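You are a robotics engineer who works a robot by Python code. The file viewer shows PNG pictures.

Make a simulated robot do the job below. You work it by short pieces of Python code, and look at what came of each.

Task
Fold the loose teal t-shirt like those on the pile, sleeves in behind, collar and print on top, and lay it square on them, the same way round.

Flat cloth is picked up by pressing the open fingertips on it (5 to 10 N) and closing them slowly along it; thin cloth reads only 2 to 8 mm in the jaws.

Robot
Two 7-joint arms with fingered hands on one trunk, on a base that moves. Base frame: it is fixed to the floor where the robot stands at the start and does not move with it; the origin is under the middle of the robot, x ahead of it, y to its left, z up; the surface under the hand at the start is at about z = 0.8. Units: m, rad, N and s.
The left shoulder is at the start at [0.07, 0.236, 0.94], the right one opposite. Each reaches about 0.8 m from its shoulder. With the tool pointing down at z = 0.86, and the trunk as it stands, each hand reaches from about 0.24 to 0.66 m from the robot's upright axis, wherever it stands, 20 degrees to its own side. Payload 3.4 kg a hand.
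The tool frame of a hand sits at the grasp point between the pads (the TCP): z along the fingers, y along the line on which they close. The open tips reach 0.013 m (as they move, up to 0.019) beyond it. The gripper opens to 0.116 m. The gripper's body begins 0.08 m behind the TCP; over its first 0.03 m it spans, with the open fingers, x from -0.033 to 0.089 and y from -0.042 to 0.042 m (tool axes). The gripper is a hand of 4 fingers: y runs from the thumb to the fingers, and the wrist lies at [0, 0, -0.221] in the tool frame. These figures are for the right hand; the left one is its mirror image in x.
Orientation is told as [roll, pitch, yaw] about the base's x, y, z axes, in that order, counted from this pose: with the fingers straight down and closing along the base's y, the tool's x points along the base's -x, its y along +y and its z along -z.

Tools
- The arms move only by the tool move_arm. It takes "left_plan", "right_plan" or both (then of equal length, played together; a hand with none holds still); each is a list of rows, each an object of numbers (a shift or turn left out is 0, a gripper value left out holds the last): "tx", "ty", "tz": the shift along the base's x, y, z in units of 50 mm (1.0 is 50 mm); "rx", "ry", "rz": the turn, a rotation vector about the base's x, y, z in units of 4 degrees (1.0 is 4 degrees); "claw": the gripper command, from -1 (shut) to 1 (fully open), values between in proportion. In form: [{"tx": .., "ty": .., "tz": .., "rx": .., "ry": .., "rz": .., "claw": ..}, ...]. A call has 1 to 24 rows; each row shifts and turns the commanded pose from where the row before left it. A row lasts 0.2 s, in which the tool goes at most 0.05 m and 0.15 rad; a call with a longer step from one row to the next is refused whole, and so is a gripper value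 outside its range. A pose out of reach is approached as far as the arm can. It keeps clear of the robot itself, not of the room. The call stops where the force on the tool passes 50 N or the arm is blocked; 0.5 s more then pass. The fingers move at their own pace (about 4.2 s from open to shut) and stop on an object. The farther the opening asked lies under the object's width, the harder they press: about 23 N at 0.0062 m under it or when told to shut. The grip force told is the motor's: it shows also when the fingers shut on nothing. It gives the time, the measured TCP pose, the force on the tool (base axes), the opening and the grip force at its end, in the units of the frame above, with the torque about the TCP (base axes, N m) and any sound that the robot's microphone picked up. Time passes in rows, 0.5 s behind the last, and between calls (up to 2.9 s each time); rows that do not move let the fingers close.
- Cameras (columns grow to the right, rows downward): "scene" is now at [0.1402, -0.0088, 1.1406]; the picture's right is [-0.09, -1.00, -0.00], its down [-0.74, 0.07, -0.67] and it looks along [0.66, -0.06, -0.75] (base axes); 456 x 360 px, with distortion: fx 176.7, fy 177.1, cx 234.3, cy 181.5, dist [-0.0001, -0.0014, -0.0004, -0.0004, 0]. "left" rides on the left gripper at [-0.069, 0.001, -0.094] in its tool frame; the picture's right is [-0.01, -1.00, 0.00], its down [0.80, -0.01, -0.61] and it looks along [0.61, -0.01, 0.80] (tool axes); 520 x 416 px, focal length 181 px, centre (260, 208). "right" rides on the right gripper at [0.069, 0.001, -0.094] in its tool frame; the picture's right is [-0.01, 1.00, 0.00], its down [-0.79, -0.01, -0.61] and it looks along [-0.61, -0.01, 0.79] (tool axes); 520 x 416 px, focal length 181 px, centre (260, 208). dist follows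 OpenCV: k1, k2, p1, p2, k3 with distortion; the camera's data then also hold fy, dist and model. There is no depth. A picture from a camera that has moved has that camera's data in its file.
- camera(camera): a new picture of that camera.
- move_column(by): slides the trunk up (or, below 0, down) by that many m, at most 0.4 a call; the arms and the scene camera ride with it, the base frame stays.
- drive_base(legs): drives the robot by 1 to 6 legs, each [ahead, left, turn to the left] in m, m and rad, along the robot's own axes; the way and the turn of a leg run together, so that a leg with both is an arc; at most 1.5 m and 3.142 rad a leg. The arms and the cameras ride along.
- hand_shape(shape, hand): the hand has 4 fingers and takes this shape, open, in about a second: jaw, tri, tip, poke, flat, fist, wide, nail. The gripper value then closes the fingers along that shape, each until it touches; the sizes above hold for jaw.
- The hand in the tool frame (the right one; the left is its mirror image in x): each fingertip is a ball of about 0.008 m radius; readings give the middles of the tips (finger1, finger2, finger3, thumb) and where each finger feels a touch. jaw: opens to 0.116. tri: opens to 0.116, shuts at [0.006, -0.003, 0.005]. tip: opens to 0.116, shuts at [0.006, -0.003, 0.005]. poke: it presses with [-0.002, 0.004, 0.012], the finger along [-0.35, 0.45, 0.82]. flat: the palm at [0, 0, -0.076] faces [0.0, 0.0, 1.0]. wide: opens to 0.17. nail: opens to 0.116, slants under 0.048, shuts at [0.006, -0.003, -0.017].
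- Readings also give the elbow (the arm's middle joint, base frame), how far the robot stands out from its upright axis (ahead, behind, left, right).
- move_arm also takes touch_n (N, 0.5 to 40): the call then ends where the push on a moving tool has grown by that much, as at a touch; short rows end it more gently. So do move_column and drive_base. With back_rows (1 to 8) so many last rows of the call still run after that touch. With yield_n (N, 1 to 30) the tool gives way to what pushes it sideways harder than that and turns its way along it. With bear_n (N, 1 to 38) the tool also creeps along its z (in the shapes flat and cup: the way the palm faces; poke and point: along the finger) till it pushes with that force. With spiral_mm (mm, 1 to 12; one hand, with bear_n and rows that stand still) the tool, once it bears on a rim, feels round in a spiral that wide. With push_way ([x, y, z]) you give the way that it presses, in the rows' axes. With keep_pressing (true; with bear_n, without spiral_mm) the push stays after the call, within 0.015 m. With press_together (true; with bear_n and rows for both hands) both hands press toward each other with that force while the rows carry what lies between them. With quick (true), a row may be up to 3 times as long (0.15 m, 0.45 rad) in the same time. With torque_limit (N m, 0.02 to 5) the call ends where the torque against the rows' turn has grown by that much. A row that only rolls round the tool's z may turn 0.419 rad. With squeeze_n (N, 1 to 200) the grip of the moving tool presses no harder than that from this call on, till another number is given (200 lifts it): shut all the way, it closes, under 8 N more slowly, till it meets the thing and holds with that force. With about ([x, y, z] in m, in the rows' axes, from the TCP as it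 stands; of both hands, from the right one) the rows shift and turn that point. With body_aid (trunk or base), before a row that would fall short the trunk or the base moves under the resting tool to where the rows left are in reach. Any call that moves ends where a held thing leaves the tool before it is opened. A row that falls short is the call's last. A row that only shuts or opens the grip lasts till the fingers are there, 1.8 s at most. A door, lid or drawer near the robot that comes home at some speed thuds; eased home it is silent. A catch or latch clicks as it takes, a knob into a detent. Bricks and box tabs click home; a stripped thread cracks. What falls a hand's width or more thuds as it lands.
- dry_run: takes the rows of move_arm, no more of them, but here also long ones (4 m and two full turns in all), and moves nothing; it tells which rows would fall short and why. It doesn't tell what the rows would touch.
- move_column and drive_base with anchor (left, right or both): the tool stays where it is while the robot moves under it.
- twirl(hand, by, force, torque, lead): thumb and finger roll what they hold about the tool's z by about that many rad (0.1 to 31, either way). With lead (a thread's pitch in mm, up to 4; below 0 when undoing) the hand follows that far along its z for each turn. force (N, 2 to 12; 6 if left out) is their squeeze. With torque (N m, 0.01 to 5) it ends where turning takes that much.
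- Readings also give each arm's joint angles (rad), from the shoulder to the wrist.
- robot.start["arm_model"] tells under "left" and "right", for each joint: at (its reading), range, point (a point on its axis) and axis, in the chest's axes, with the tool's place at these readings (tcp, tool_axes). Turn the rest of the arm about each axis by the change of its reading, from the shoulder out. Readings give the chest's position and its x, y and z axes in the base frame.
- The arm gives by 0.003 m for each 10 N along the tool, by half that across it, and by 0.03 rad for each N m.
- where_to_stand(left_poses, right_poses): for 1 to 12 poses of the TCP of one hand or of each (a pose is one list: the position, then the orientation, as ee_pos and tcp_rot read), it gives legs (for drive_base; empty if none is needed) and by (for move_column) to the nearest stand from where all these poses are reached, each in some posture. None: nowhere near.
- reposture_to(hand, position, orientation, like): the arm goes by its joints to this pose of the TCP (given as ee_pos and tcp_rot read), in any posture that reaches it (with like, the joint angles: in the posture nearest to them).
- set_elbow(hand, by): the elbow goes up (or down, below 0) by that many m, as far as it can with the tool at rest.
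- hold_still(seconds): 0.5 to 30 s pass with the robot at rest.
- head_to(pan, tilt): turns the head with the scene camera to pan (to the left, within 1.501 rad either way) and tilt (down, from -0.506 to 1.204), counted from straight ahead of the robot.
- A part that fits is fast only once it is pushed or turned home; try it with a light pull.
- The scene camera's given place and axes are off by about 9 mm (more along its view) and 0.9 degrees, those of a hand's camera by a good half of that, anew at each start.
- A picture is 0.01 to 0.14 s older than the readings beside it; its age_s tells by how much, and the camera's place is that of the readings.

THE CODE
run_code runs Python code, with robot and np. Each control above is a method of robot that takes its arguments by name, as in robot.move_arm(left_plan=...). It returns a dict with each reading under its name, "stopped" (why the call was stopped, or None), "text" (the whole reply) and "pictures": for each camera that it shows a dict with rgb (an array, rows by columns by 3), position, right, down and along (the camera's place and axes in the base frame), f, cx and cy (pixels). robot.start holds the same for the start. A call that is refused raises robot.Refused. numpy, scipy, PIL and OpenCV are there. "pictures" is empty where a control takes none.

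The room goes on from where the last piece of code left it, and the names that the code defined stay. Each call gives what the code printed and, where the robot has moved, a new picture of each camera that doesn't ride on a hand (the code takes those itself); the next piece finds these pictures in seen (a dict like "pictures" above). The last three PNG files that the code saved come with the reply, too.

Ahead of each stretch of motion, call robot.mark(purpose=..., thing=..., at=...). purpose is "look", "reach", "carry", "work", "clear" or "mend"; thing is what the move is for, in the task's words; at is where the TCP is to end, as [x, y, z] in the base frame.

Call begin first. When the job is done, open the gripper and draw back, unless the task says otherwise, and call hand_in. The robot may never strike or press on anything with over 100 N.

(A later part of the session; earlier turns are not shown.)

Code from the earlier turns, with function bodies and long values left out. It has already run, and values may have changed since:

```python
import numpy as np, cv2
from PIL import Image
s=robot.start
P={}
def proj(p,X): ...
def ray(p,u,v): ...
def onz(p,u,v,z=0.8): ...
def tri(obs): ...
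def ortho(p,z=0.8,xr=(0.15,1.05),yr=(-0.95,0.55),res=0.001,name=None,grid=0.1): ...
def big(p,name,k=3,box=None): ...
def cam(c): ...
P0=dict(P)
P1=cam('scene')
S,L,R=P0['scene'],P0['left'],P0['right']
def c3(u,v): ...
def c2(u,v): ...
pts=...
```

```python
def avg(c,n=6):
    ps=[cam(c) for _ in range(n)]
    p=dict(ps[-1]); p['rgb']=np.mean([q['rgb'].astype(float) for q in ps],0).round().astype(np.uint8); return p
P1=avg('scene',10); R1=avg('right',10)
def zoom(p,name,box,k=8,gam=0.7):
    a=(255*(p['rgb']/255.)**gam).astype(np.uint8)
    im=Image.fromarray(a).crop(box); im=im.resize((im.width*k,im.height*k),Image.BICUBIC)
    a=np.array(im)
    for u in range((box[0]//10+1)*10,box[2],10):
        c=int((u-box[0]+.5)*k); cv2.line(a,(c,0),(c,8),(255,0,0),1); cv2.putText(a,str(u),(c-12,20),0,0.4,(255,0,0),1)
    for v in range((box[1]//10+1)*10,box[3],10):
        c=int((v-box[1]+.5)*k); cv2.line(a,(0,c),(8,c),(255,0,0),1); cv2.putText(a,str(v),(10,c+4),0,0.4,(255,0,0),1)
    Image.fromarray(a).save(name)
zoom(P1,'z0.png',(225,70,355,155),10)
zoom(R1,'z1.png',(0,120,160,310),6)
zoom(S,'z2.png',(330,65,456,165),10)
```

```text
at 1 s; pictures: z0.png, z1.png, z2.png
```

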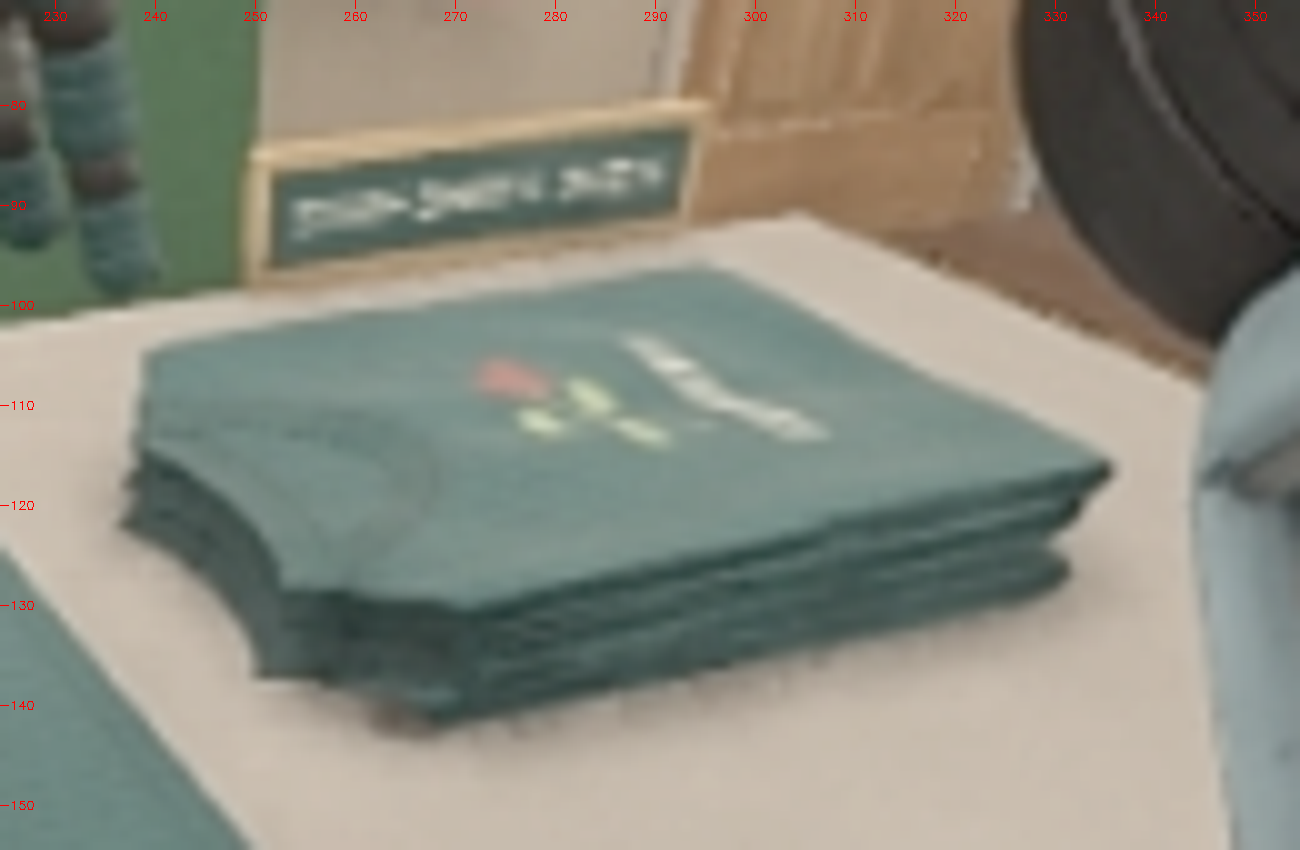

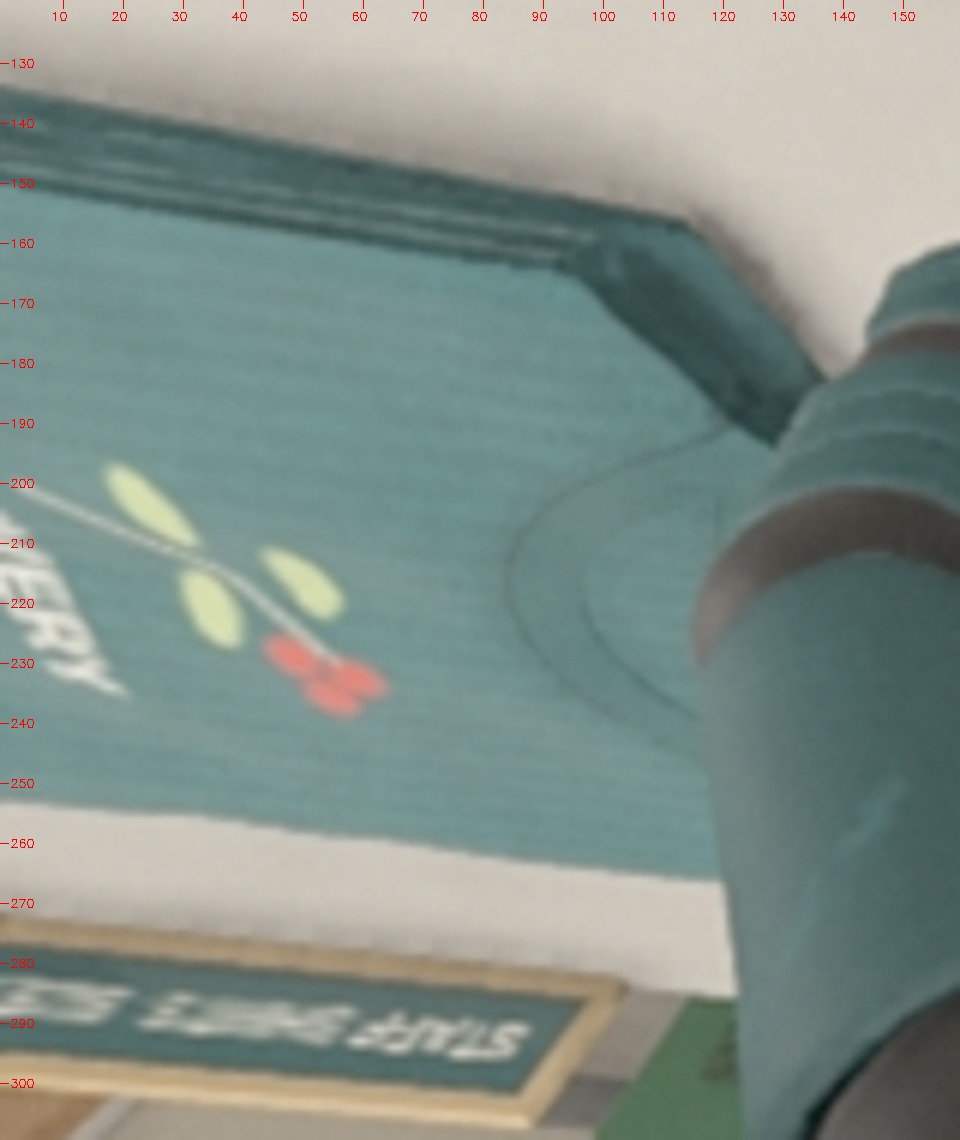

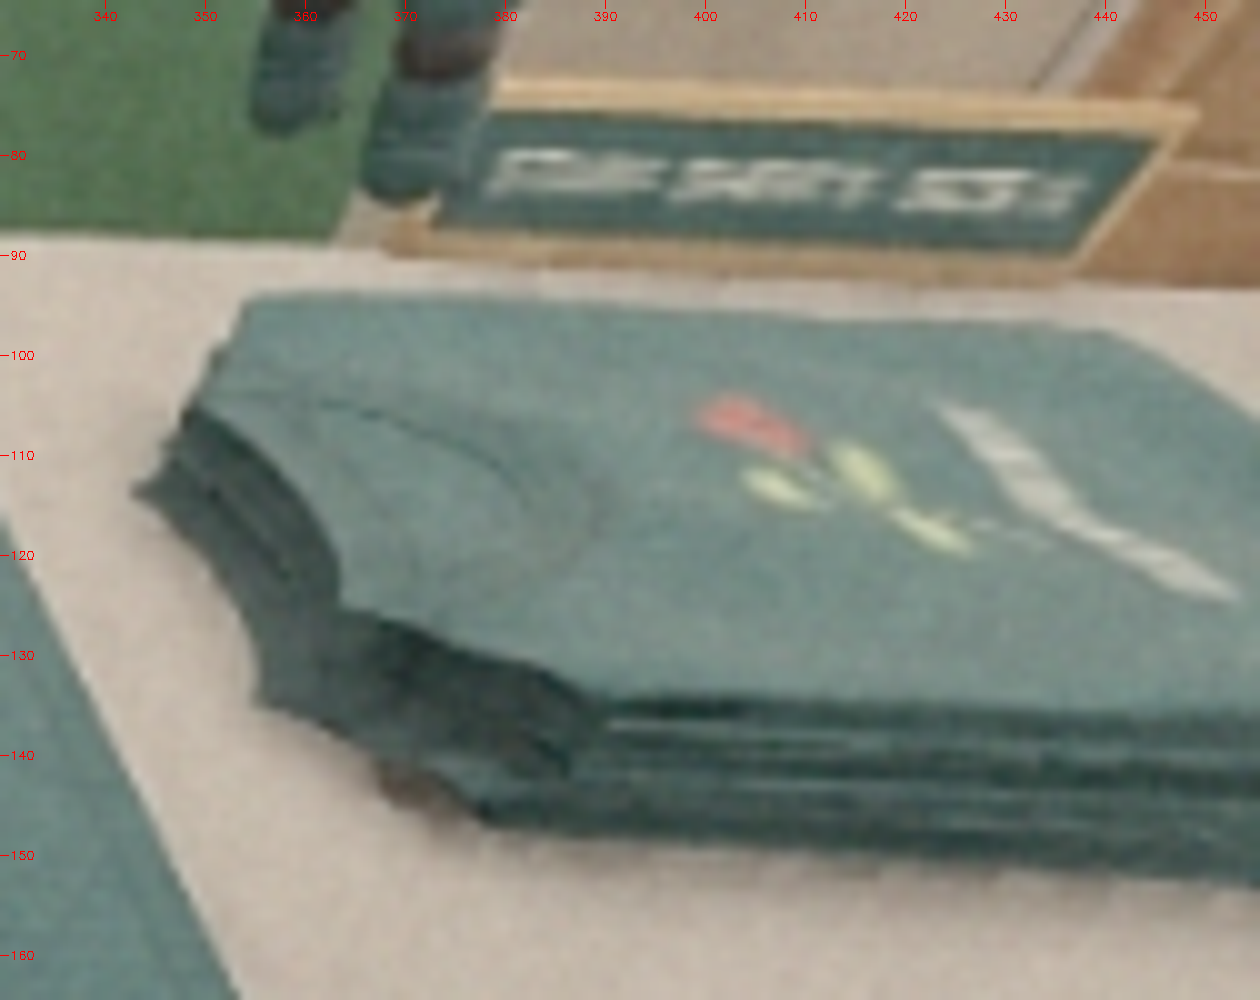

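```python
pp={
'berry':[(P1,275.5,107.3),(S,404.5,107),(R1,54,232.5)],
'leafA':[(P1,278.5,112),(S,407.5,113.3),(R1,50.5,216.5)],
'leafB':[(P1,283.5,109),(S,415.5,111.7),(R1,35,221)],
'leafC':[(P1,289,112.7),(S,422.8,117.7),(R1,24.5,203.5)],
'topnear':[(P1,272,130.3),(S,389,134),(R1,95,164)],
'collarlow':[(P1,268.3,118),(S,389.3,116),(R1,84,216)],
}
for k,o in pp.items():
    X,e=tri(o); print(k,X.round(4),e)
th=np.radians(-12.2)
V=np.array([np.cos(th),np.sin(th),0]); U=np.array([-np.sin(th),np.cos(th),0]); O=np.array([0.6355,-0.4085,0])
def W(u,v,z): return O+u*U+v*V+np.array([0,0,z])
def T(X): d=np.asarray(X)-O; return np.array([d@U,d@V,d[2]])
def orthoT(p,z=0.8,ur=(-0.6,0.9),vr=(-0.5,0.45),res=0.001,name=None,grid=0.05,gam=0.8):
    vs=np.arange(vr[1],vr[0],-res); us=np.arange(ur[1],ur[0],-res)
    Uu,Vv=np.meshgrid(us,vs); X=O+Uu[...,None]*U+Vv[...,None]*V+np.array([0,0,z])
    uv=proj(p,X).astype(np.float32)
    im=cv2.remap((255*(p['rgb']/255.)**gam).astype(np.uint8),uv[...,0],uv[...,1],cv2.INTER_CUBIC)
    if grid:
        ov=im.copy()
        for x in np.arange(np.ceil(vr[0]/grid)*grid,vr[1],grid):
            r=int(round((vr[1]-x)/res)); cv2.line(ov,(0,r),(im.shape[1],r),(255,255,0),1)
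            for I in(im,ov): cv2.putText(I,f'{x:.2f}',(2,r-2),0,0.4,(255,0,0),1)
        for y in np.arange(np.ceil(ur[0]/grid)*grid,ur[1],grid):
            c=int(round((ur[1]-y)/res)); cv2.line(ov,(c,0),(c,im.shape[0]),(255,255,0),1)
            for I in(im,ov): cv2.putText(I,f'{y:.2f}',(c+2,12),0,0.4,(255,0,0),1)
        im=cv2.addWeighted(im,0.78,ov,0.22,0)
    if name: Image.fromarray(im).save(name)
    return im
orthoT(S,name='o0.png',ur=(-0.1,0.9),vr=(-0.45,0.45))
a=orthoT(P1,z=0.85,ur=(-0.6,-0.05),vr=(-0.25,0.3),res=0.0008); b=orthoT(R1,z=0.85,ur=(-0.6,-0.05),vr=(-0.25,0.3),res=0.0008)
Image.fromarray(np.hstack([a,b])).save('o1.png')
for nm,(u,v) in dict(tn=(272,130.3),tf=(239,104.8),bn=(335.6,116),bf=(294.5,96),nn=(252.5,128.5),nf=(238.3,113.7)).items():
    print(nm,T(onz(P1,u,v,0.85)).round(3))
for nm,(u,v) in dict(tn=(268,142.3),bn=(331,128.5),nn=(250,137.3),nf=(236.5,122),tc=(304,90.5),sg0=(249.5,99),sg1=(292.5,92.5)).items():
    print('bottom',nm,T(onz(P1,u,v,0.803)).round(3))
```

```text
berry [ 0.6621 -0.6311  0.8657] [array([ 0.3, -0.2]), array([ 0.4, -0.2]), array([ 1.6, -0.2])]
leafA [ 0.6222 -0.6103  0.8644] [array([ 0.4, -0.4]), array([0.1, 0. ]), array([ 1.9, -0.3])]
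leafB [ 0.6346 -0.6511  0.8625] [array([ 0.2, -0.1]), array([ 0.5, -0.3]), array([ 1.6, -0.2])]
leafC [ 0.5935 -0.6392  0.8634] [array([ 0.1, -0.1]), array([0.1, 0. ]), array([ 0.5, -0.1])]
topnear [ 0.5227 -0.478   0.8614] [array([-0.3,  0.1]), array([ 0.2, -0. ]), array([-0.5,  0. ])]
collarlow [ 0.6363 -0.5701  0.8468] [array([ 0.3, -1.1]), array([-0. ,  0.8]), array([ 2. , -0.2])]
tn [-0.106 -0.076  0.85 ]
tf [-0.095  0.197  0.85 ]
bn [-0.414 -0.066  0.85 ]
bf [-0.407  0.203  0.85 ]
nn [-0.048 -0.037  0.85 ]
nf [-0.052  0.104  0.85 ]
bottom tn [-0.097 -0.076  0.803]
bottom bn [-0.401 -0.078  0.803]
bottom nn [-0.051 -0.016  0.803]
bottom nf [-0.055  0.129  0.803]
bottom tc [-0.63   0.39   0.803]
bottom sg0 [-0.239  0.378  0.803]
bottom sg1 [-0.538  0.384  0.803]
at 1 s; pictures: o0.png, o1.png
```

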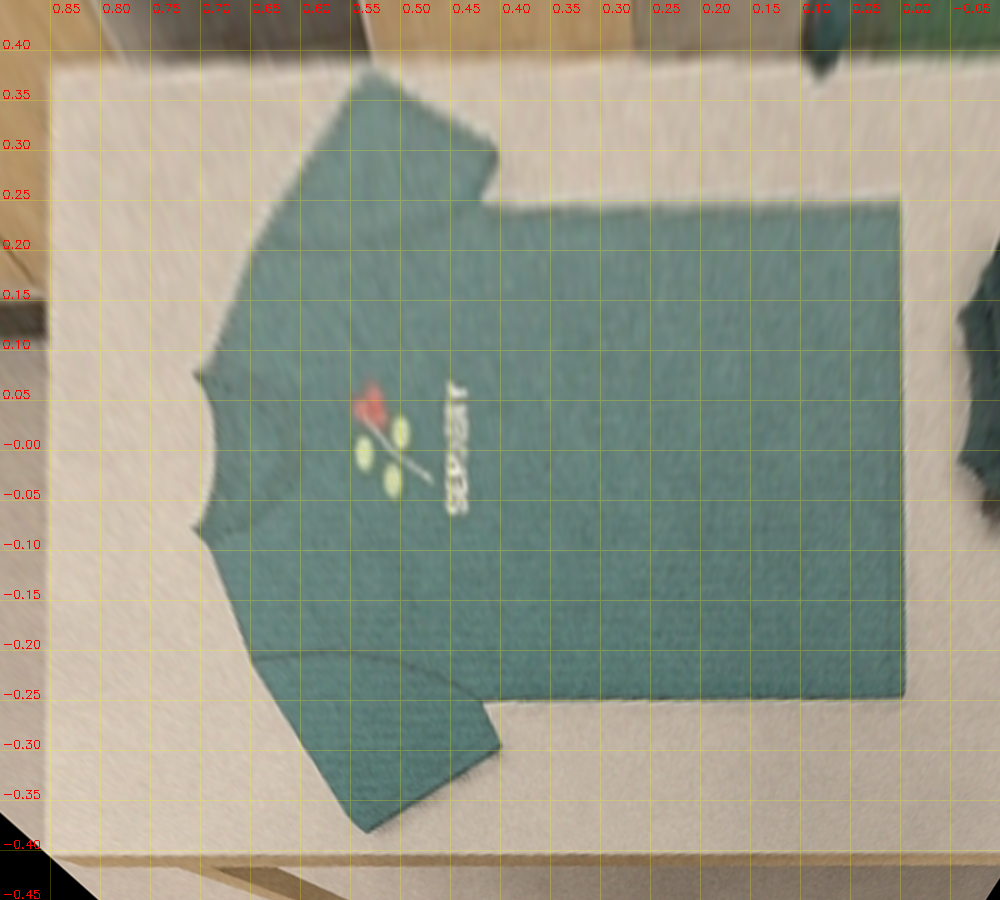

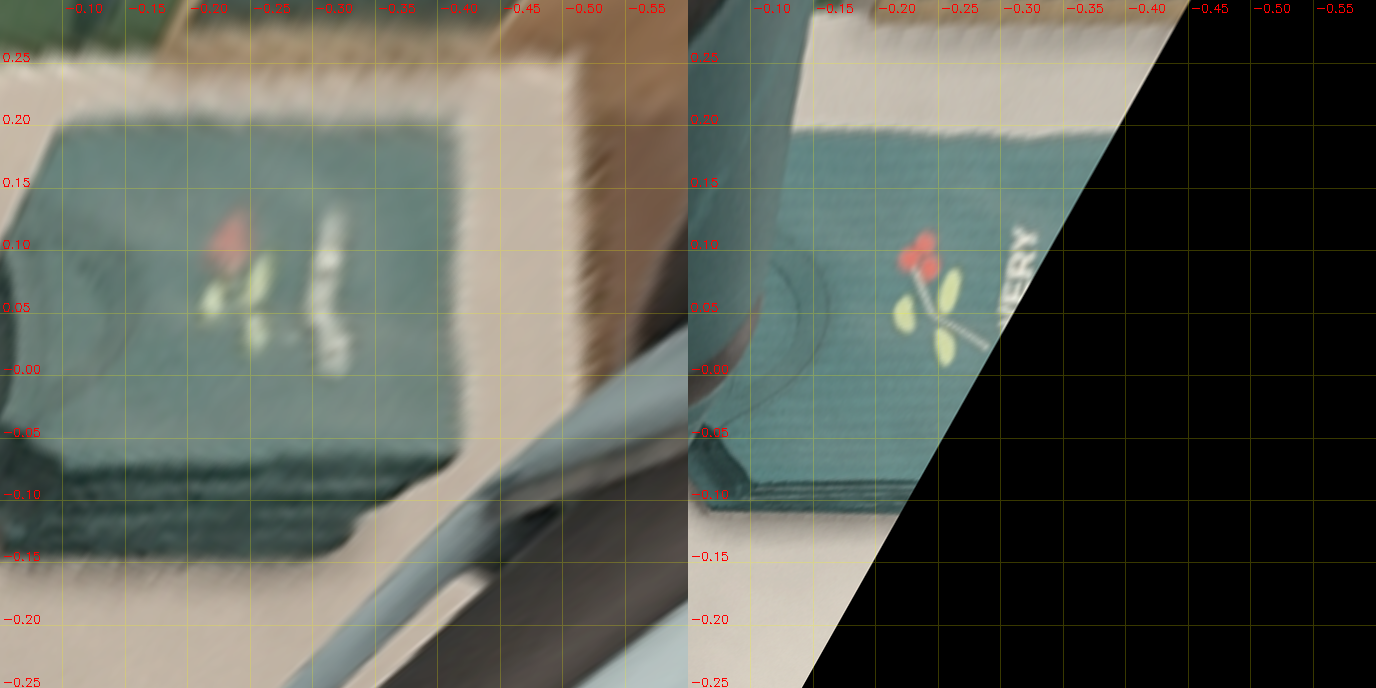

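```python
print('left leg foot',T(onz(S,*c3(452,842),0.0)).round(3))
print('right leg foot',T(onz(S,*c3(1220,940),0.0)).round(3), T(onz(S,*c3(1292,955),0.0)).round(3), T(onz(P1,*c3(1022,772),0.0)).round(3))
for z in (0.15,0.2,0.25,0.3):
    print('base front',z,[onz(S,*c3(*q),z).round(3) for q in [(600,960),(780,938),(520,1075),(872,1050)]])
zoom(S,'z0.png',(300,240,456,360),8)
zoom(L,'z1.png',(170,180,400,370),5)
from scipy.spatial.transform import Rotation as Rot
from scipy.optimize import least_squares
AM=robot.start['arm_model']
def fk(side,q):
    m=AM[side]; Rm=np.eye(3); t=np.zeros(3); pts=[]
    for i in range(7):
        a=np.array(m['axis'][i]); a=a/np.linalg.norm(a); p=np.array(m['point'][i])
        pts.append(Rm@p+t)
        Ri=Rot.from_rotvec(a*(q[i]-m['at'][i])).as_matrix()
        t=Rm@(p-Ri@p)+t; Rm=Rm@Ri
    return Rm@np.array(m['tcp'])+t, Rm@np.array(m['tool_axes']).T, np.array(pts)
for side in('left','right'):
    p,Rm,pts=fk(side,AM[side]['at']); print(side,p,Rm.round(2),np.linalg.norm(pts[3]-pts[1]),np.linalg.norm(pts[5]-pts[3]),np.linalg.norm(pts[5]-pts[1]))
import inspect
print([a for a in dir(robot) if not a.startswith('_')])
```

```text
left leg foot [ 0.798 -0.375  0.   ]
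right leg foot [-0.593 -0.364  0.   ] [-0.706 -0.373  0.   ] [-0.595 -0.362  0.   ]
base front 0.15 [array([0.218, 0.138, 0.15 ]), array([ 0.219, -0.132,  0.15 ]), array([0.106, 0.239, 0.15 ]), array([ 0.086, -0.233,  0.15 ])]
base front 0.2 [array([0.214, 0.131, 0.2  ]), array([ 0.215, -0.125,  0.2  ]), array([0.108, 0.227, 0.2  ]), array([ 0.088, -0.222,  0.2  ])]
base front 0.25 [array([0.21 , 0.123, 0.25 ]), array([ 0.211, -0.119,  0.25 ]), array([0.11 , 0.214, 0.25 ]), array([ 0.091, -0.21 ,  0.25 ])]
base front 0.3 [array([0.206, 0.116, 0.3  ]), array([ 0.207, -0.113,  0.3  ]), array([0.111, 0.202, 0.3  ]), array([ 0.094, -0.199,  0.3  ])]
left [0.5079 0.1301 0.1192] [[-1.   -0.    0.01]
 [-0.    1.   -0.  ]
 [-0.01 -0.   -1.  ]] 0.27492255273076455 0.30491162654119963 0.5657084142913202
right [ 0.4748 -0.2244  0.0891] [[-1.  0.  0.]
 [ 0.  1.  0.]
 [-0.  0. -1.]] 0.2750173994495621 0.30477363731136586 0.5113954047505707
['Refused', 'start']
at 1 s; pictures: z0.png, z1.png
```

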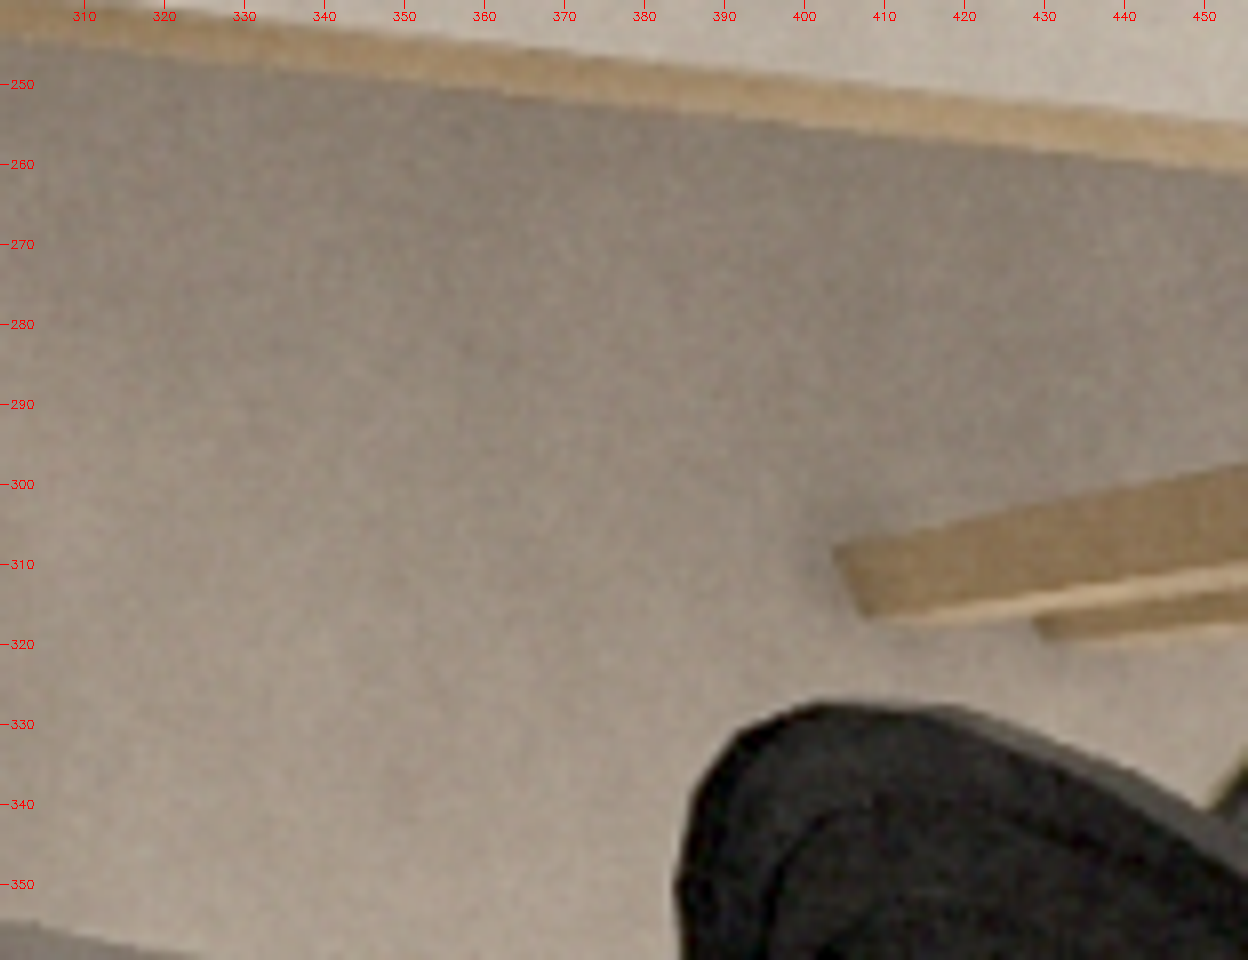

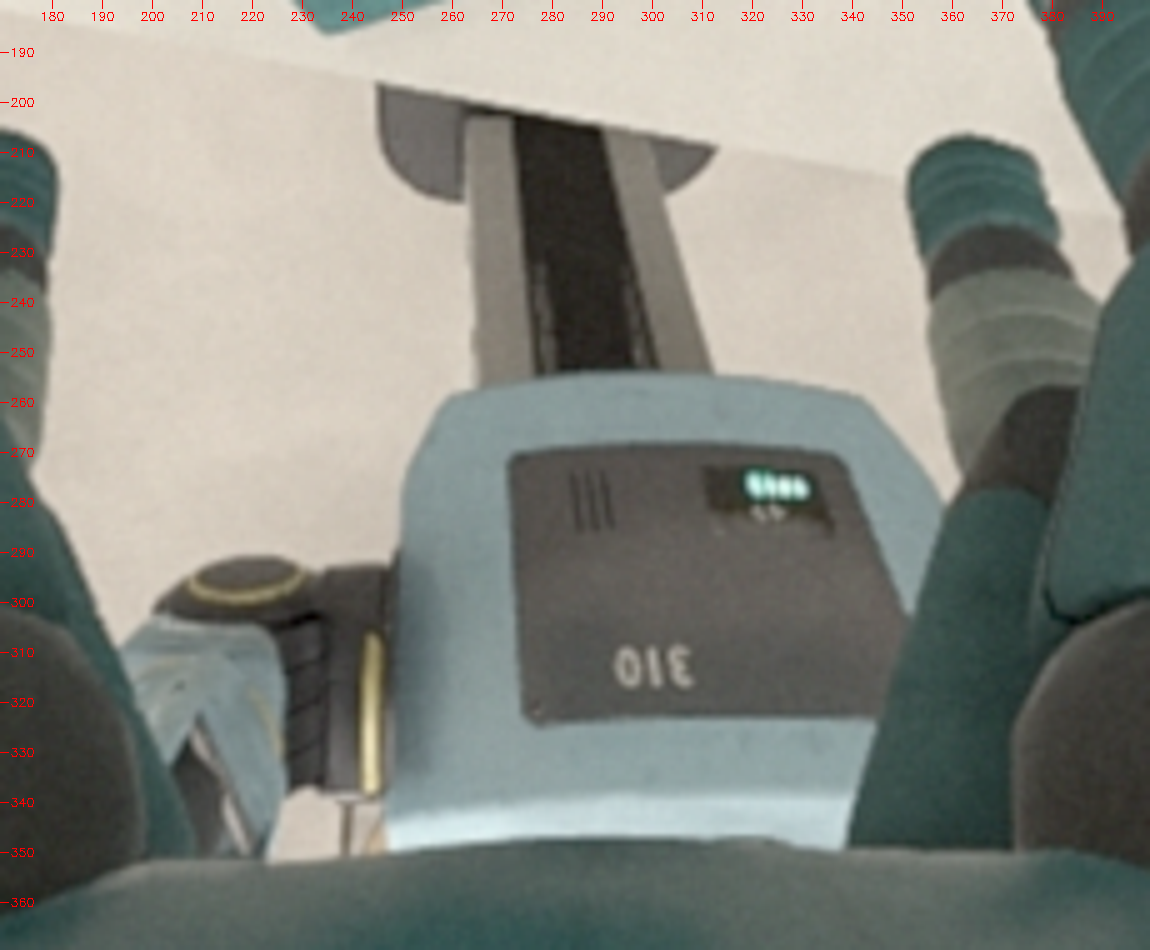

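```python
def ony(p,u,v,y=0):
    d=ray(p,u,v); return p['position']+d*(y-p['position'][1])/d[1]
for nm,q in dict(torso_bottom=(300.5,254),panel_bottom=(305,268.5),panel_top=(315,323),col_hi=(288.5,254),col_lo=(281.5,205)).items():
    print(nm,ony(L,*q).round(3))
R0=np.diag([-1.,1,-1])
def toolR(yaw,tilt=np.zeros(3)): return Rot.from_rotvec(tilt).as_matrix()@Rot.from_euler('z',yaw).as_matrix()@R0
def rpy(Rm): return Rot.from_matrix(Rm@R0.T).as_euler('xyz')
def fromrpy(a): return Rot.from_euler('xyz',a).as_matrix()@R0
def ik(side,pc,Rc,q0,wq=0.02):
    m=AM[side]; lo,hi=np.array(m['range']).T
    def f(q):
        p,Rm,_=fk(side,q)
        return np.r_[(p-pc)*10,Rot.from_matrix(Rm@Rc.T).as_rotvec()*2,(q-q0)*wq]
    s=least_squares(f,np.clip(q0,lo+1e-3,hi-1e-3),bounds=(lo,hi))
    p,Rm,pts=fk(side,s.x)
    return s.x,np.linalg.norm(p-pc),np.linalg.norm(Rot.from_matrix(Rm@Rc.T).as_rotvec()),pts
def inchest(stand,X,Rm):
    u,v,hd,zc=stand; c=W(u,v,zc); Rz=Rot.from_euler('z',th+hd).as_matrix()
    return Rz.T@(X-c),Rz.T@Rm
def test(stand,side,path,yaw,q0=None):
    q=np.array(AM[side]['at']) if q0 is None else q0
    for (u,v,z) in path:
        pc,Rc=inchest(stand,W(u,v,z),toolR(th+yaw)); q,ep,er,pts=ik(side,pc,Rc,q)
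        print(side,(u,v,z),'err %.3f %.3f'%(ep,er),q.round(2),'elbow',pts[3].round(2))
    return q
for zc in (0.94,1.10,1.2):
    st=(0.34,-0.62,0,zc); print(zc)
    path=[(-0.134,0.9),(-0.134,0.815),(0.0,1.08),(-0.3,0.82),(-0.03,0.815),(-0.28,1.07),(-0.03,0.82)]
    test(st,'left',[(0.63,v,z) for v,z in path],np.pi/2)
    test(st,'right',[(0.04,v,z) for v,z in path],np.pi/2)
```

```text
torso_bottom [0.134 0.    0.794]
panel_bottom [0.146 0.    0.854]
panel_top [0.127 0.    0.984]
col_hi [-0.046  0.     0.652]
col_lo [-0.027  0.     0.32 ]
0.94
left (0.63, -0.134, 0.9) err 0.000 0.000 [ 2.63  0.66 -2.57  1.51 -0.8   1.49  0.41] elbow [0.2  0.39 0.19]
left (0.63, -0.134, 0.815) err 0.000 0.000 [ 2.5   0.74 -2.57  1.66 -0.94  1.32  0.49] elbow [0.21 0.41 0.16]
left (0.63, 0.0, 1.08) err 0.041 0.211 [ 2.25  0.16 -2.31  0.2  -0.86  1.91 -0.02] elbow [0.29 0.26 0.16]
left (0.63, -0.3, 0.82) err 0.000 0.000 [ 2.55  1.44 -2.19  2.35 -1.24  1.75  0.9 ] elbow [0.11 0.5  0.04]
left (0.63, -0.03, 0.815) err 0.000 0.000 [ 1.98  0.58 -2.05  1.   -1.15  1.57  0.34] elbow [0.29 0.36 0.09]
left (0.63, -0.28, 1.07) err 0.010 0.027 [ 2.97  0.85 -2.26  1.6  -0.74  2.01  0.63] elbow [0.12 0.43 0.19]
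left (0.63, -0.03, 0.82) err 0.000 0.000 [ 2.12  0.5  -2.34  0.99 -0.91  1.47  0.27] elbow [0.29 0.35 0.11]
right (0.04, -0.134, 0.9) err 0.000 0.000 [ 2.13  0.93 -1.79  1.51 -1.25  1.83  0.58] elbow [ 0.23 -0.44  0.1 ]
right (0.04, -0.134, 0.815) err 0.000 0.000 [ 2.01  1.01 -1.86  1.65 -1.33  1.65  0.62] elbow [ 0.22 -0.45  0.07]
right (0.04, 0.0, 1.08) err 0.042 0.214 [ 2.21  0.2  -1.81  0.2  -1.37  1.95 -0.02] elbow [ 0.29 -0.26  0.16]
right (0.04, -0.3, 0.82) err 0.000 0.000 [ 2.21  1.5  -1.83  2.34 -1.27  1.8   0.87] elbow [ 0.11 -0.51  0.02]
right (0.04, -0.03, 0.815) err 0.000 0.000 [ 1.88  0.63 -1.83  0.99 -1.32  1.65  0.34] elbow [ 0.3  -0.37  0.07]
right (0.04, -0.28, 1.07) err 0.014 0.037 [ 2.97  0.87 -2.27  1.6  -0.76  2.01  0.61] elbow [ 0.12 -0.43  0.19]
right (0.04, -0.03, 0.82) err 0.000 0.000 [ 2.11  0.51 -2.34  0.98 -0.92  1.48  0.25] elbow [ 0.29 -0.35  0.11]
1.1
left (0.63, -0.134, 0.9) err 0.000 0.000 [ 2.35  0.78 -2.57  1.71 -1.06  1.17  0.55] elbow [0.23 0.42 0.13]
left (0.63, -0.134, 0.815) err 0.000 0.000 [ 2.14  0.76 -2.57  1.69 -1.17  1.    0.6 ] elbow [0.26 0.41 0.09]
left (0.63, 0.0, 1.08) err 0.005 0.027 [ 1.99  0.17 -2.28  0.21 -0.88  1.83 -0.01] elbow [0.32 0.26 0.1 ]
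left (0.63, -0.3, 0.82) err 0.000 0.000 [ 2.05  1.49 -2.3   2.4  -1.72  1.38  0.91] elbow [0.12 0.51 0.  ]
left (0.63, -0.03, 0.815) err 0.000 0.000 [ 1.65  0.62 -1.97  1.04 -1.33  1.31  0.38] elbow [0.31 0.37 0.01]
left (0.63, -0.28, 1.07) err 0.000 0.000 [ 2.23  1.29 -1.62  2.1  -1.09  1.97  0.91] elbow [0.15 0.49 0.06]
left (0.63, -0.03, 0.82) err 0.000 0.000 [ 1.6   0.64 -1.85  1.05 -1.42  1.36  0.39] elbow [ 0.3   0.38 -0.  ]
right (0.04, -0.134, 0.9) err 0.000 0.000 [ 1.95  1.02 -1.99  1.7  -1.39  1.46  0.63] elbow [ 0.23 -0.45  0.05]
right (0.04, -0.134, 0.815) err 0.000 0.000 [ 1.79  0.99 -2.06  1.68 -1.48  1.26  0.64] elbow [ 0.24 -0.45  0.03]
right (0.04, 0.0, 1.08) err 0.006 0.030 [ 1.95  0.21 -1.87  0.21 -1.29  1.86 -0.02] elbow [ 0.32 -0.27  0.1 ]
right (0.04, -0.3, 0.82) err 0.000 0.000 [ 1.8   1.54 -2.03  2.39 -1.74  1.41  0.86] elbow [ 0.1  -0.51 -0.  ]
right (0.04, -0.03, 0.815) err 0.000 0.000 [ 1.57  0.65 -1.81  1.03 -1.44  1.37  0.36] elbow [ 0.3  -0.38 -0.01]
right (0.04, -0.28, 1.07) err 0.000 0.000 [ 2.1   1.31 -1.49  2.09 -1.12  2.01  0.89] elbow [ 0.15 -0.49  0.05]
right (0.04, -0.03, 0.82) err 0.000 0.000 [ 1.55  0.66 -1.74  1.03 -1.49  1.4   0.37] elbow [ 0.3  -0.38 -0.01]
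1.2
left (0.63, -0.134, 0.9) err 0.000 0.001 [ 2.1   0.76 -2.57  1.67 -1.18  0.97  0.6 ] elbow [0.26 0.41 0.09]
left (0.63, -0.134, 0.815) err 0.000 0.000 [ 1.86  0.68 -2.57  1.55 -1.23  0.8   0.61] elbow [0.29 0.4  0.04]
left (0.63, 0.0, 1.08) err 0.000 0.001 [ 1.97  0.37 -2.28  0.66 -0.91  1.56  0.15] elbow [0.32 0.31 0.09]
left (0.63, -0.3, 0.82) err 0.000 0.000 [ 1.87  1.28 -2.5   2.24 -1.93  1.03  1.02] elbow [0.16 0.49 0.01]
left (0.63, -0.03, 0.815) err 0.000 0.001 [ 1.44  0.51 -1.99  0.84 -1.32  1.14  0.3 ] elbow [ 0.32  0.35 -0.04]
left (0.63, -0.28, 1.07) err 0.000 0.000 [ 1.94  1.42 -1.62  2.29 -1.32  1.77  0.89] elbow [0.13 0.5  0.02]
left (0.63, -0.03, 0.82) err 0.000 0.000 [ 1.36  0.54 -1.76  0.86 -1.51  1.22  0.32] elbow [ 0.31  0.35 -0.06]
right (0.04, -0.134, 0.9) err 0.000 0.000 [ 1.78  0.98 -2.09  1.67 -1.48  1.22  0.64] elbow [ 0.24 -0.45  0.02]
right (0.04, -0.134, 0.815) err 0.000 0.000 [ 1.6   0.89 -2.13  1.54 -1.53  1.03  0.64] elbow [ 0.26 -0.43 -0.01]
right (0.04, 0.0, 1.08) err 0.000 0.001 [ 1.86  0.44 -1.9   0.64 -1.26  1.66  0.18] elbow [ 0.32 -0.33  0.07]
right (0.04, -0.3, 0.82) err 0.000 0.000 [ 1.57  1.39 -2.17  2.23 -1.96  1.11  0.94] elbow [ 0.14 -0.5  -0.02]
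right (0.04, -0.03, 0.815) err 0.000 0.001 [ 1.36  0.54 -1.8   0.83 -1.47  1.2   0.29] elbow [ 0.31 -0.35 -0.06]
right (0.04, -0.28, 1.07) err 0.000 0.000 [ 1.78  1.45 -1.45  2.28 -1.34  1.8   0.86] elbow [ 0.13 -0.5   0.02]
right (0.04, -0.03, 0.82) err 0.000 0.000 [ 1.31  0.56 -1.65  0.84 -1.59  1.26  0.3 ] elbow [ 0.31 -0.36 -0.07]
at 1 s; pictures: none, as the robot has not moved
```

```python
def show(r,keys=None):
    for k in ['stopped','time','left_ee_pos','left_tcp_rot','left_ft_force','left_grip_width','left_grip_force','right_ee_pos','right_tcp_rot','right_ft_force','right_grip_width','right_grip_force','robot x, y, heading','chest position']:
        if k in r: print(k,r[k], ('  T='+str(T(r[k]).round(4))) if k.endswith('ee_pos') else '')
def leg_to(r,u,v,hd):
    x,y,h=r['robot x, y, heading']; g=W(u,v,0)[:2]-[x,y]; dh=th+hd-h
    # arc: body-frame way whose integral with the turn ends at the goal
    c,s=np.cos(h),np.sin(h); b=np.array([c*g[0]+s*g[1],-s*g[0]+c*g[1]])
    if abs(dh)>1e-4:
        A=np.array([[np.sin(dh),-(1-np.cos(dh))],[1-np.cos(dh),np.sin(dh)]])/dh; b=np.linalg.solve(A,b)
    return [float(b[0]),float(b[1]),float(dh)]
robot.mark(purpose='reach',thing='loose teal t-shirt',at=W(0.625,-0.134,0.815).round(3).tolist())
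r=robot.move_column(by=0.2); show(r)
leg=leg_to(r,0.33,-0.56,0); print(leg)
r=robot.drive_base(legs=[leg]); print(r['text'])
r=robot.head_to(pan=0.0,tilt=1.0)
print(T(np.r_[r['robot x, y, heading'][:2],0]))
S2=avg('scene'); big(S2,'scene.png'); orthoT(S2,name='o0.png',ur=(-0.5,0.9),vr=(-0.45,0.45))
```

```text
stopped None 
time 4.4 
left_ee_pos [0.5152, 0.1289, 1.2566]   T=[ 0.4998 -0.2311  1.2566]
left_tcp_rot [0.0, 0.0, 0.002] 
left_ft_force [-0.4, 0.4, -0.3] 
left_grip_width 0.1159 
left_grip_force 0.1 
right_ee_pos [0.4815, -0.2259, 1.2261]   T=[ 0.1459 -0.1891  1.2261]
right_tcp_rot [0.002, 0.002, 0.0] 
right_ft_force [-0.7, -0.2, -0.4] 
right_grip_width 0.1159 
right_grip_force 0.1 
robot x, y, heading [-0.0013, 0.0028, -0.004] 
chest position [0.0036, -0.0007, 1.1407] 
[0.15532808623675204, 0.046732301798366925, -0.2089301687433082]
time: 6.7
left_ee_pos: [0.6838, 0.0477, 1.2571]
left_tcp_rot: [0.0, -0.002, -0.213]
left_ft_force: [-0.5, 0.2, 0.2]
left_wrist_torque: [-0.03, -0.07, -0.01]
left_grip_width: 0.1159
left_grip_force: 0.1
left_shape: jaw
left_fingertips: [[-0.0195, 0.0663, 0.0047], [0.0189, 0.0662, 0.0052], [0.0189, -0.0655, 0.0057], [-0.0188, -0.0659, 0.005]]
left_joint angles: [2.388, 0.112, -2.059, 0.649, -0.791, 2.009, -1.061]
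left_elbow: [0.468, 0.21, 1.332]
right_ee_pos: [0.576, -0.2917, 1.2272]
right_tcp_rot: [0.002, 0.002, -0.215]
right_ft_force: [-0.3, -0.2, -0.3]
right_wrist_torque: [0.03, -0.05, -0.01]
right_grip_width: 0.1159
right_grip_force: 0.1
right_shape: jaw
right_fingertips: [[0.0194, 0.0668, 0.0049], [-0.0201, 0.0662, 0.0048], [-0.0184, -0.0663, 0.0047], [0.0188, -0.0663, 0.0041]]
right_joint angles: [2.351, 0.592, -1.798, 1.183, -1.04, 2.011, 2.21]
right_elbow: [0.318, -0.378, 1.307]
trunk travel left (down, up): [-0.648, 0.292]
robot x, y, heading: [0.1541, 0.0325, -0.215]
stands out: [0.61, 0.26, 0.32, 0.44]
chest position: [0.1572, 0.0301, 1.1408]
chest axes: [[0.977, -0.213, -0.0022], [0.213, 0.977, 0.0006], [0.002, -0.001, 1.0]]
head pan, tilt: [-0.6, 0.749]
[ 0.32930865 -0.56372225  0.        ]
at 8 s; pictures: scene, scene.png, o0.png
```

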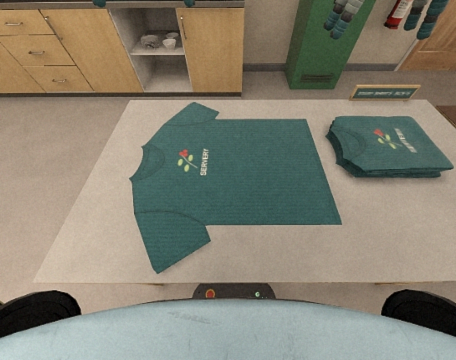

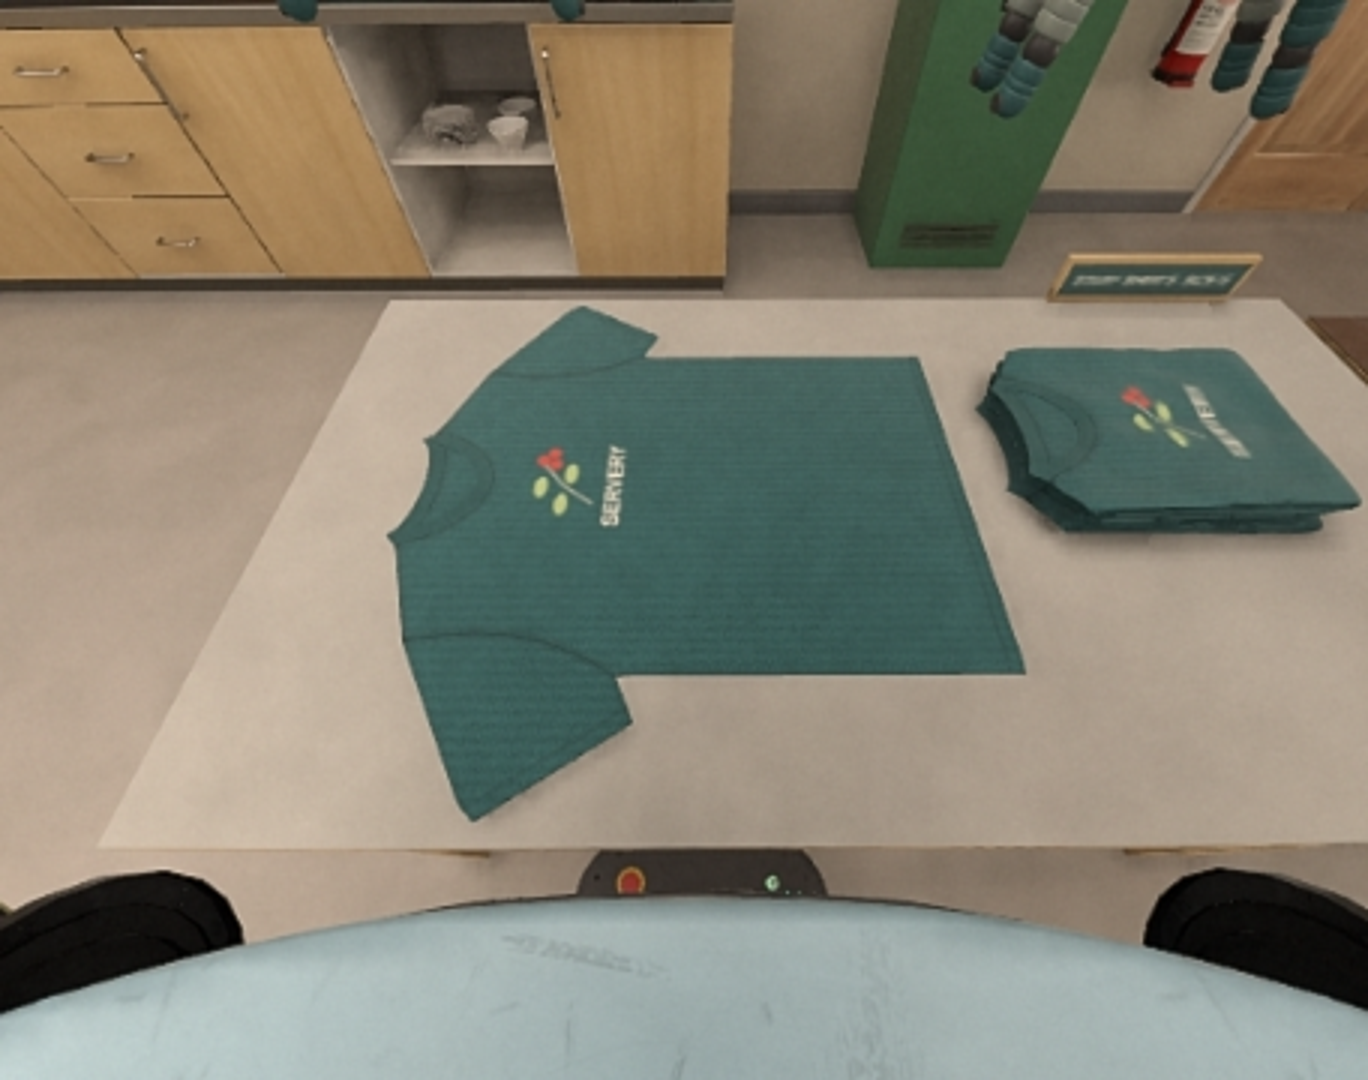

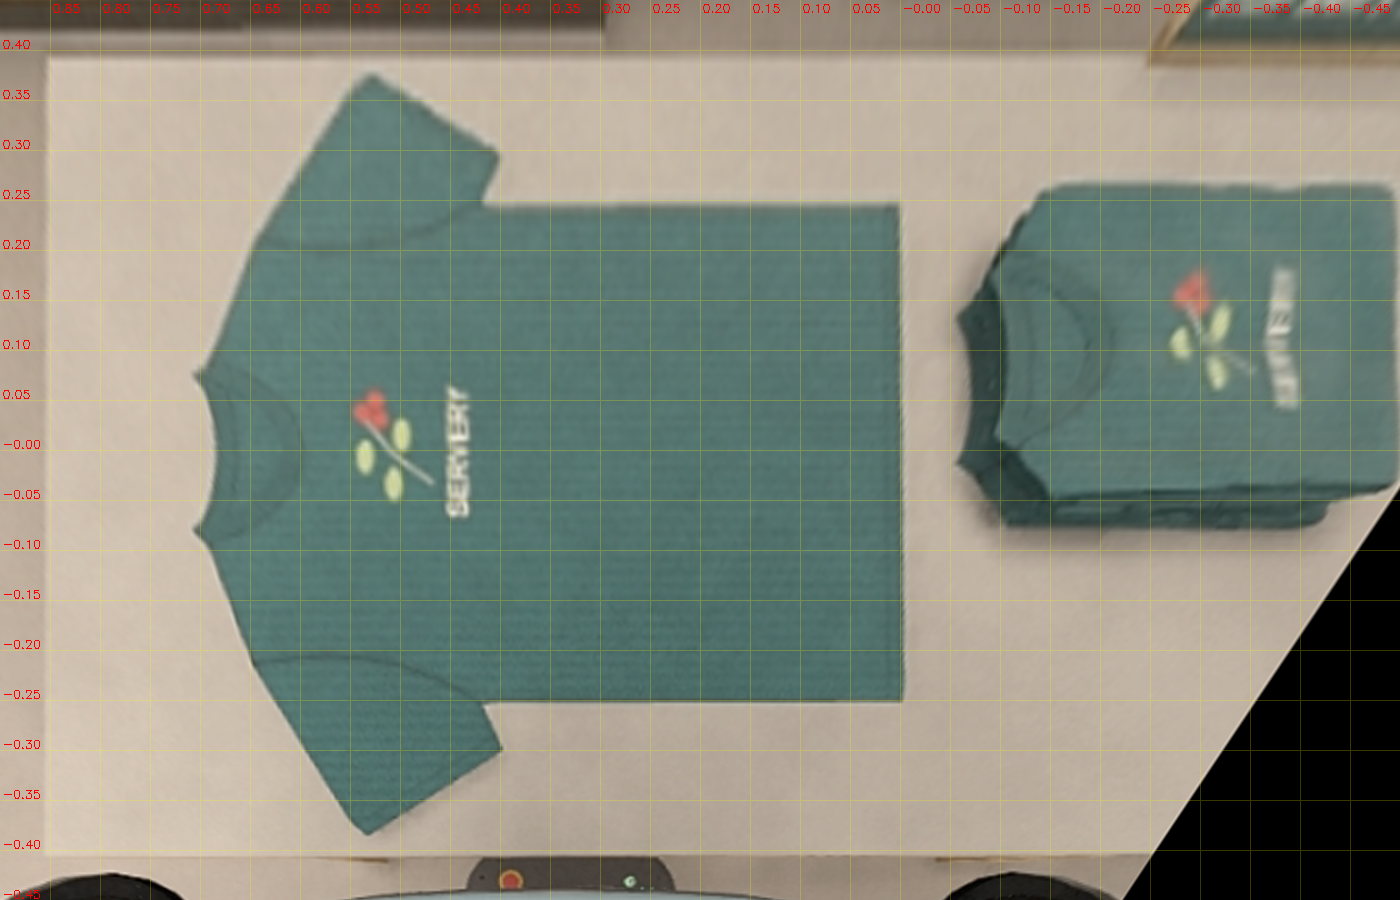

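```python
from scipy.spatial.transform import Slerp
from scipy.interpolate import CubicSpline, PchipInterpolator
def claw(w): return float(np.clip(w/0.058-1,-1,1))
def pose(r,side): return np.array(r[side+'_ee_pos']),fromrpy(r[side+'_tcp_rot'])
def ease(n,a=0.25):
    t=(np.arange(n)+0.5)/n; w=np.minimum(1,np.minimum(t,1-t)/a+0.15); return np.cumsum(w)/w.sum()
def rows_from(p0,Rm0,ps,Rs=None,cl=None):
    rows=[]; p=p0; Rm=Rm0
    for i,q in enumerate(ps):
        d=(q-p)/0.05; p=q; row=dict(tx=float(d[0]),ty=float(d[1]),tz=float(d[2]))
        if Rs is not None:
            w=np.degrees(Rot.from_matrix(Rs[i]@Rm.T).as_rotvec())/4; Rm=Rs[i]
            row.update(rx=float(w[0]),ry=float(w[1]),rz=float(w[2]))
        if cl is not None:
            c=cl[i] if hasattr(cl,'__len__') else cl
            if c is not None: row['claw']=float(c)
        rows.append(row)
    return rows
def curve(pts,s):
    pts=np.array(pts); d=np.r_[0,np.cumsum(np.linalg.norm(np.diff(pts,axis=0),axis=1))]
    if d[-1]<1e-6: return np.repeat(pts[:1],len(s),0)
    f=PchipInterpolator(d/d[-1],pts); t=np.linspace(0,1,400); Q=f(t)
    e=np.r_[0,np.cumsum(np.linalg.norm(np.diff(Q,axis=0),axis=1))]
    return f(np.interp(np.asarray(s)*e[-1],e,t))
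def plan(r,side,pts,Rg=None,n=16,cl=None,a=0.25,rs=None):
    p0,Rm0=pose(r,side); s=np.clip(ease(n,a),0,1); ps=curve([p0]+list(pts),s); Rs=None
    if Rg is not None:
        sr=s if rs is None else np.clip((s-rs[0])/(rs[1]-rs[0]),0,1)
        Rs=Slerp([0,1],Rot.from_matrix([Rm0,Rg]))(sr).as_matrix()
    return rows_from(p0,Rm0,ps,Rs,cl)
RY=toolR(th+np.pi/2)
uL,uR=0.622,0.036; vN=-0.137
lp=plan(r,'left',[W(uL,vN,0.90),W(uL,vN,0.835)],RY,18,claw(0.06),rs=(0,0.92))
rp=plan(r,'right',[W(uR,vN,0.90),W(uR,vN,0.835)],RY,18,claw(0.06),rs=(0,0.92))
print(robot.dry_run(left_plan=lp,right_plan=rp)['text'])
```

```text
every row is in reach
left fingertips at the last pose, as now bent (base frame): [[0.571, 0.262, 0.83], [0.563, 0.225, 0.83], [0.692, 0.197, 0.83], [0.7, 0.234, 0.83]]
right fingertips at the last pose, as now bent (base frame): [[0.439, -0.348, 0.831], [0.447, -0.311, 0.831], [0.576, -0.339, 0.831], [0.568, -0.376, 0.831]]
at 8 s; pictures: scene
```

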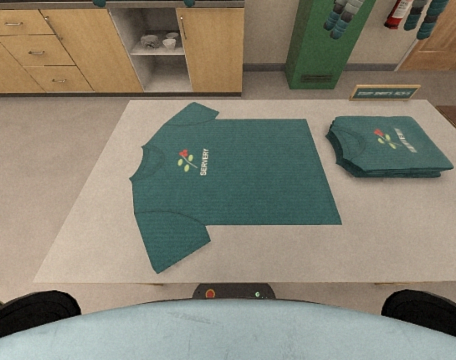

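```python
robot.mark(purpose='reach',thing='loose teal t-shirt, near fold line at shoulder and hem',at=W(uL,vN,0.815).round(3).tolist())
r=robot.move_arm(left_plan=lp,right_plan=rp); print(r['text'])
def tips(r,side):
    p,Rm=pose(r,side); return p+np.array(r[side+'_fingertips'])@Rm.T
def snap(r=None,k=2):
    global Ls,Rs_,Ss
    Ls,Rs_,Ss=cam('left'),cam('right'),avg('scene',3)
    a=np.hstack([Ls['rgb'],Rs_['rgb']]); a=(255*(a/255.)**0.8).astype(np.uint8)
    Image.fromarray(a).resize((int(a.shape[1]*1.5),int(a.shape[0]*1.5)),Image.BICUBIC).save('hands.png')
    q=dict(Ss); q['rgb']=(255*(Ss['rgb']/255.)**0.8).astype(np.uint8); big(q,'scene.png')
snap()
for sd in('left','right'): print(sd,[T(t).round(4) for t in tips(r,sd)])
a=orthoT(Ls,z=0.802,ur=(0.4,0.75),vr=(-0.32,0.05),res=0.0005,grid=0.025); b=orthoT(Rs_,z=0.802,ur=(-0.1,0.25),vr=(-0.32,0.05),res=0.0005,grid=0.025)
Image.fromarray(np.hstack([a,b])).save('o1.png')
```

```text
time: 12.7
left_ee_pos: [0.6322, 0.2294, 0.8351]
left_tcp_rot: [0.0, 0.0, 1.356]
left_ft_force: [4.4, -0.2, 5.8]
left_wrist_torque: [0.02, 0.66, -0.09]
left_grip_width: 0.0594
left_grip_force: 0.1
left_shape: jaw
left_fingertips: [[-0.0187, 0.0378, 0.0049], [0.0189, 0.0383, 0.0053], [0.0188, -0.038, 0.0053], [-0.0192, -0.0376, 0.005]]
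left_joint angles: [1.852, 1.159, -2.164, 1.976, -1.6, 1.218, 0.791]
left_elbow: [0.453, 0.455, 1.163]
right_ee_pos: [0.5085, -0.3433, 0.8356]
right_tcp_rot: [0.007, 0.0, 1.36]
right_ft_force: [0.5, 4.3, 1.1]
right_wrist_torque: [-0.59, 0.01, 0.02]
right_grip_width: 0.0596
right_grip_force: 0.1
right_shape: jaw
right_fingertips: [[0.0193, 0.0381, 0.0046], [-0.0189, 0.0381, 0.0054], [-0.0188, -0.0379, 0.0052], [0.0191, -0.0384, 0.0048]]
right_joint angles: [1.789, 1.155, -2.089, 1.969, -1.609, 1.246, 0.792]
right_elbow: [0.252, -0.477, 1.157]
left joints allow a turn about the tool's z of: [3.665, -2.094]
right joints allow a turn about the tool's z of: [2.094, -3.665]
trunk travel left (down, up): [-0.648, 0.292]
robot x, y, heading: [0.1541, 0.0325, -0.215]
stands out: [0.49, 0.26, 0.55, 0.55]
chest position: [0.1576, 0.0307, 1.1415]
chest axes: [[0.977, -0.213, -0.0024], [0.213, 0.977, 0.0], [0.0024, -0.0005, 1.0]]
head pan, tilt: [0.002, 1.0]
left [array([ 0.6416, -0.1758,  0.8302]), array([ 0.604 , -0.1764,  0.8298]), array([ 0.6039, -0.1001,  0.8298]), array([ 0.6419, -0.1004,  0.8301])]
right [array([ 0.0175, -0.176 ,  0.8313]), array([ 0.0557, -0.1761,  0.8305]), array([ 0.0558, -0.1001,  0.8301]), array([ 0.0179, -0.0995,  0.8305])]
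at 13 s; pictures: scene, hands.png, scene.png, o1.png
```

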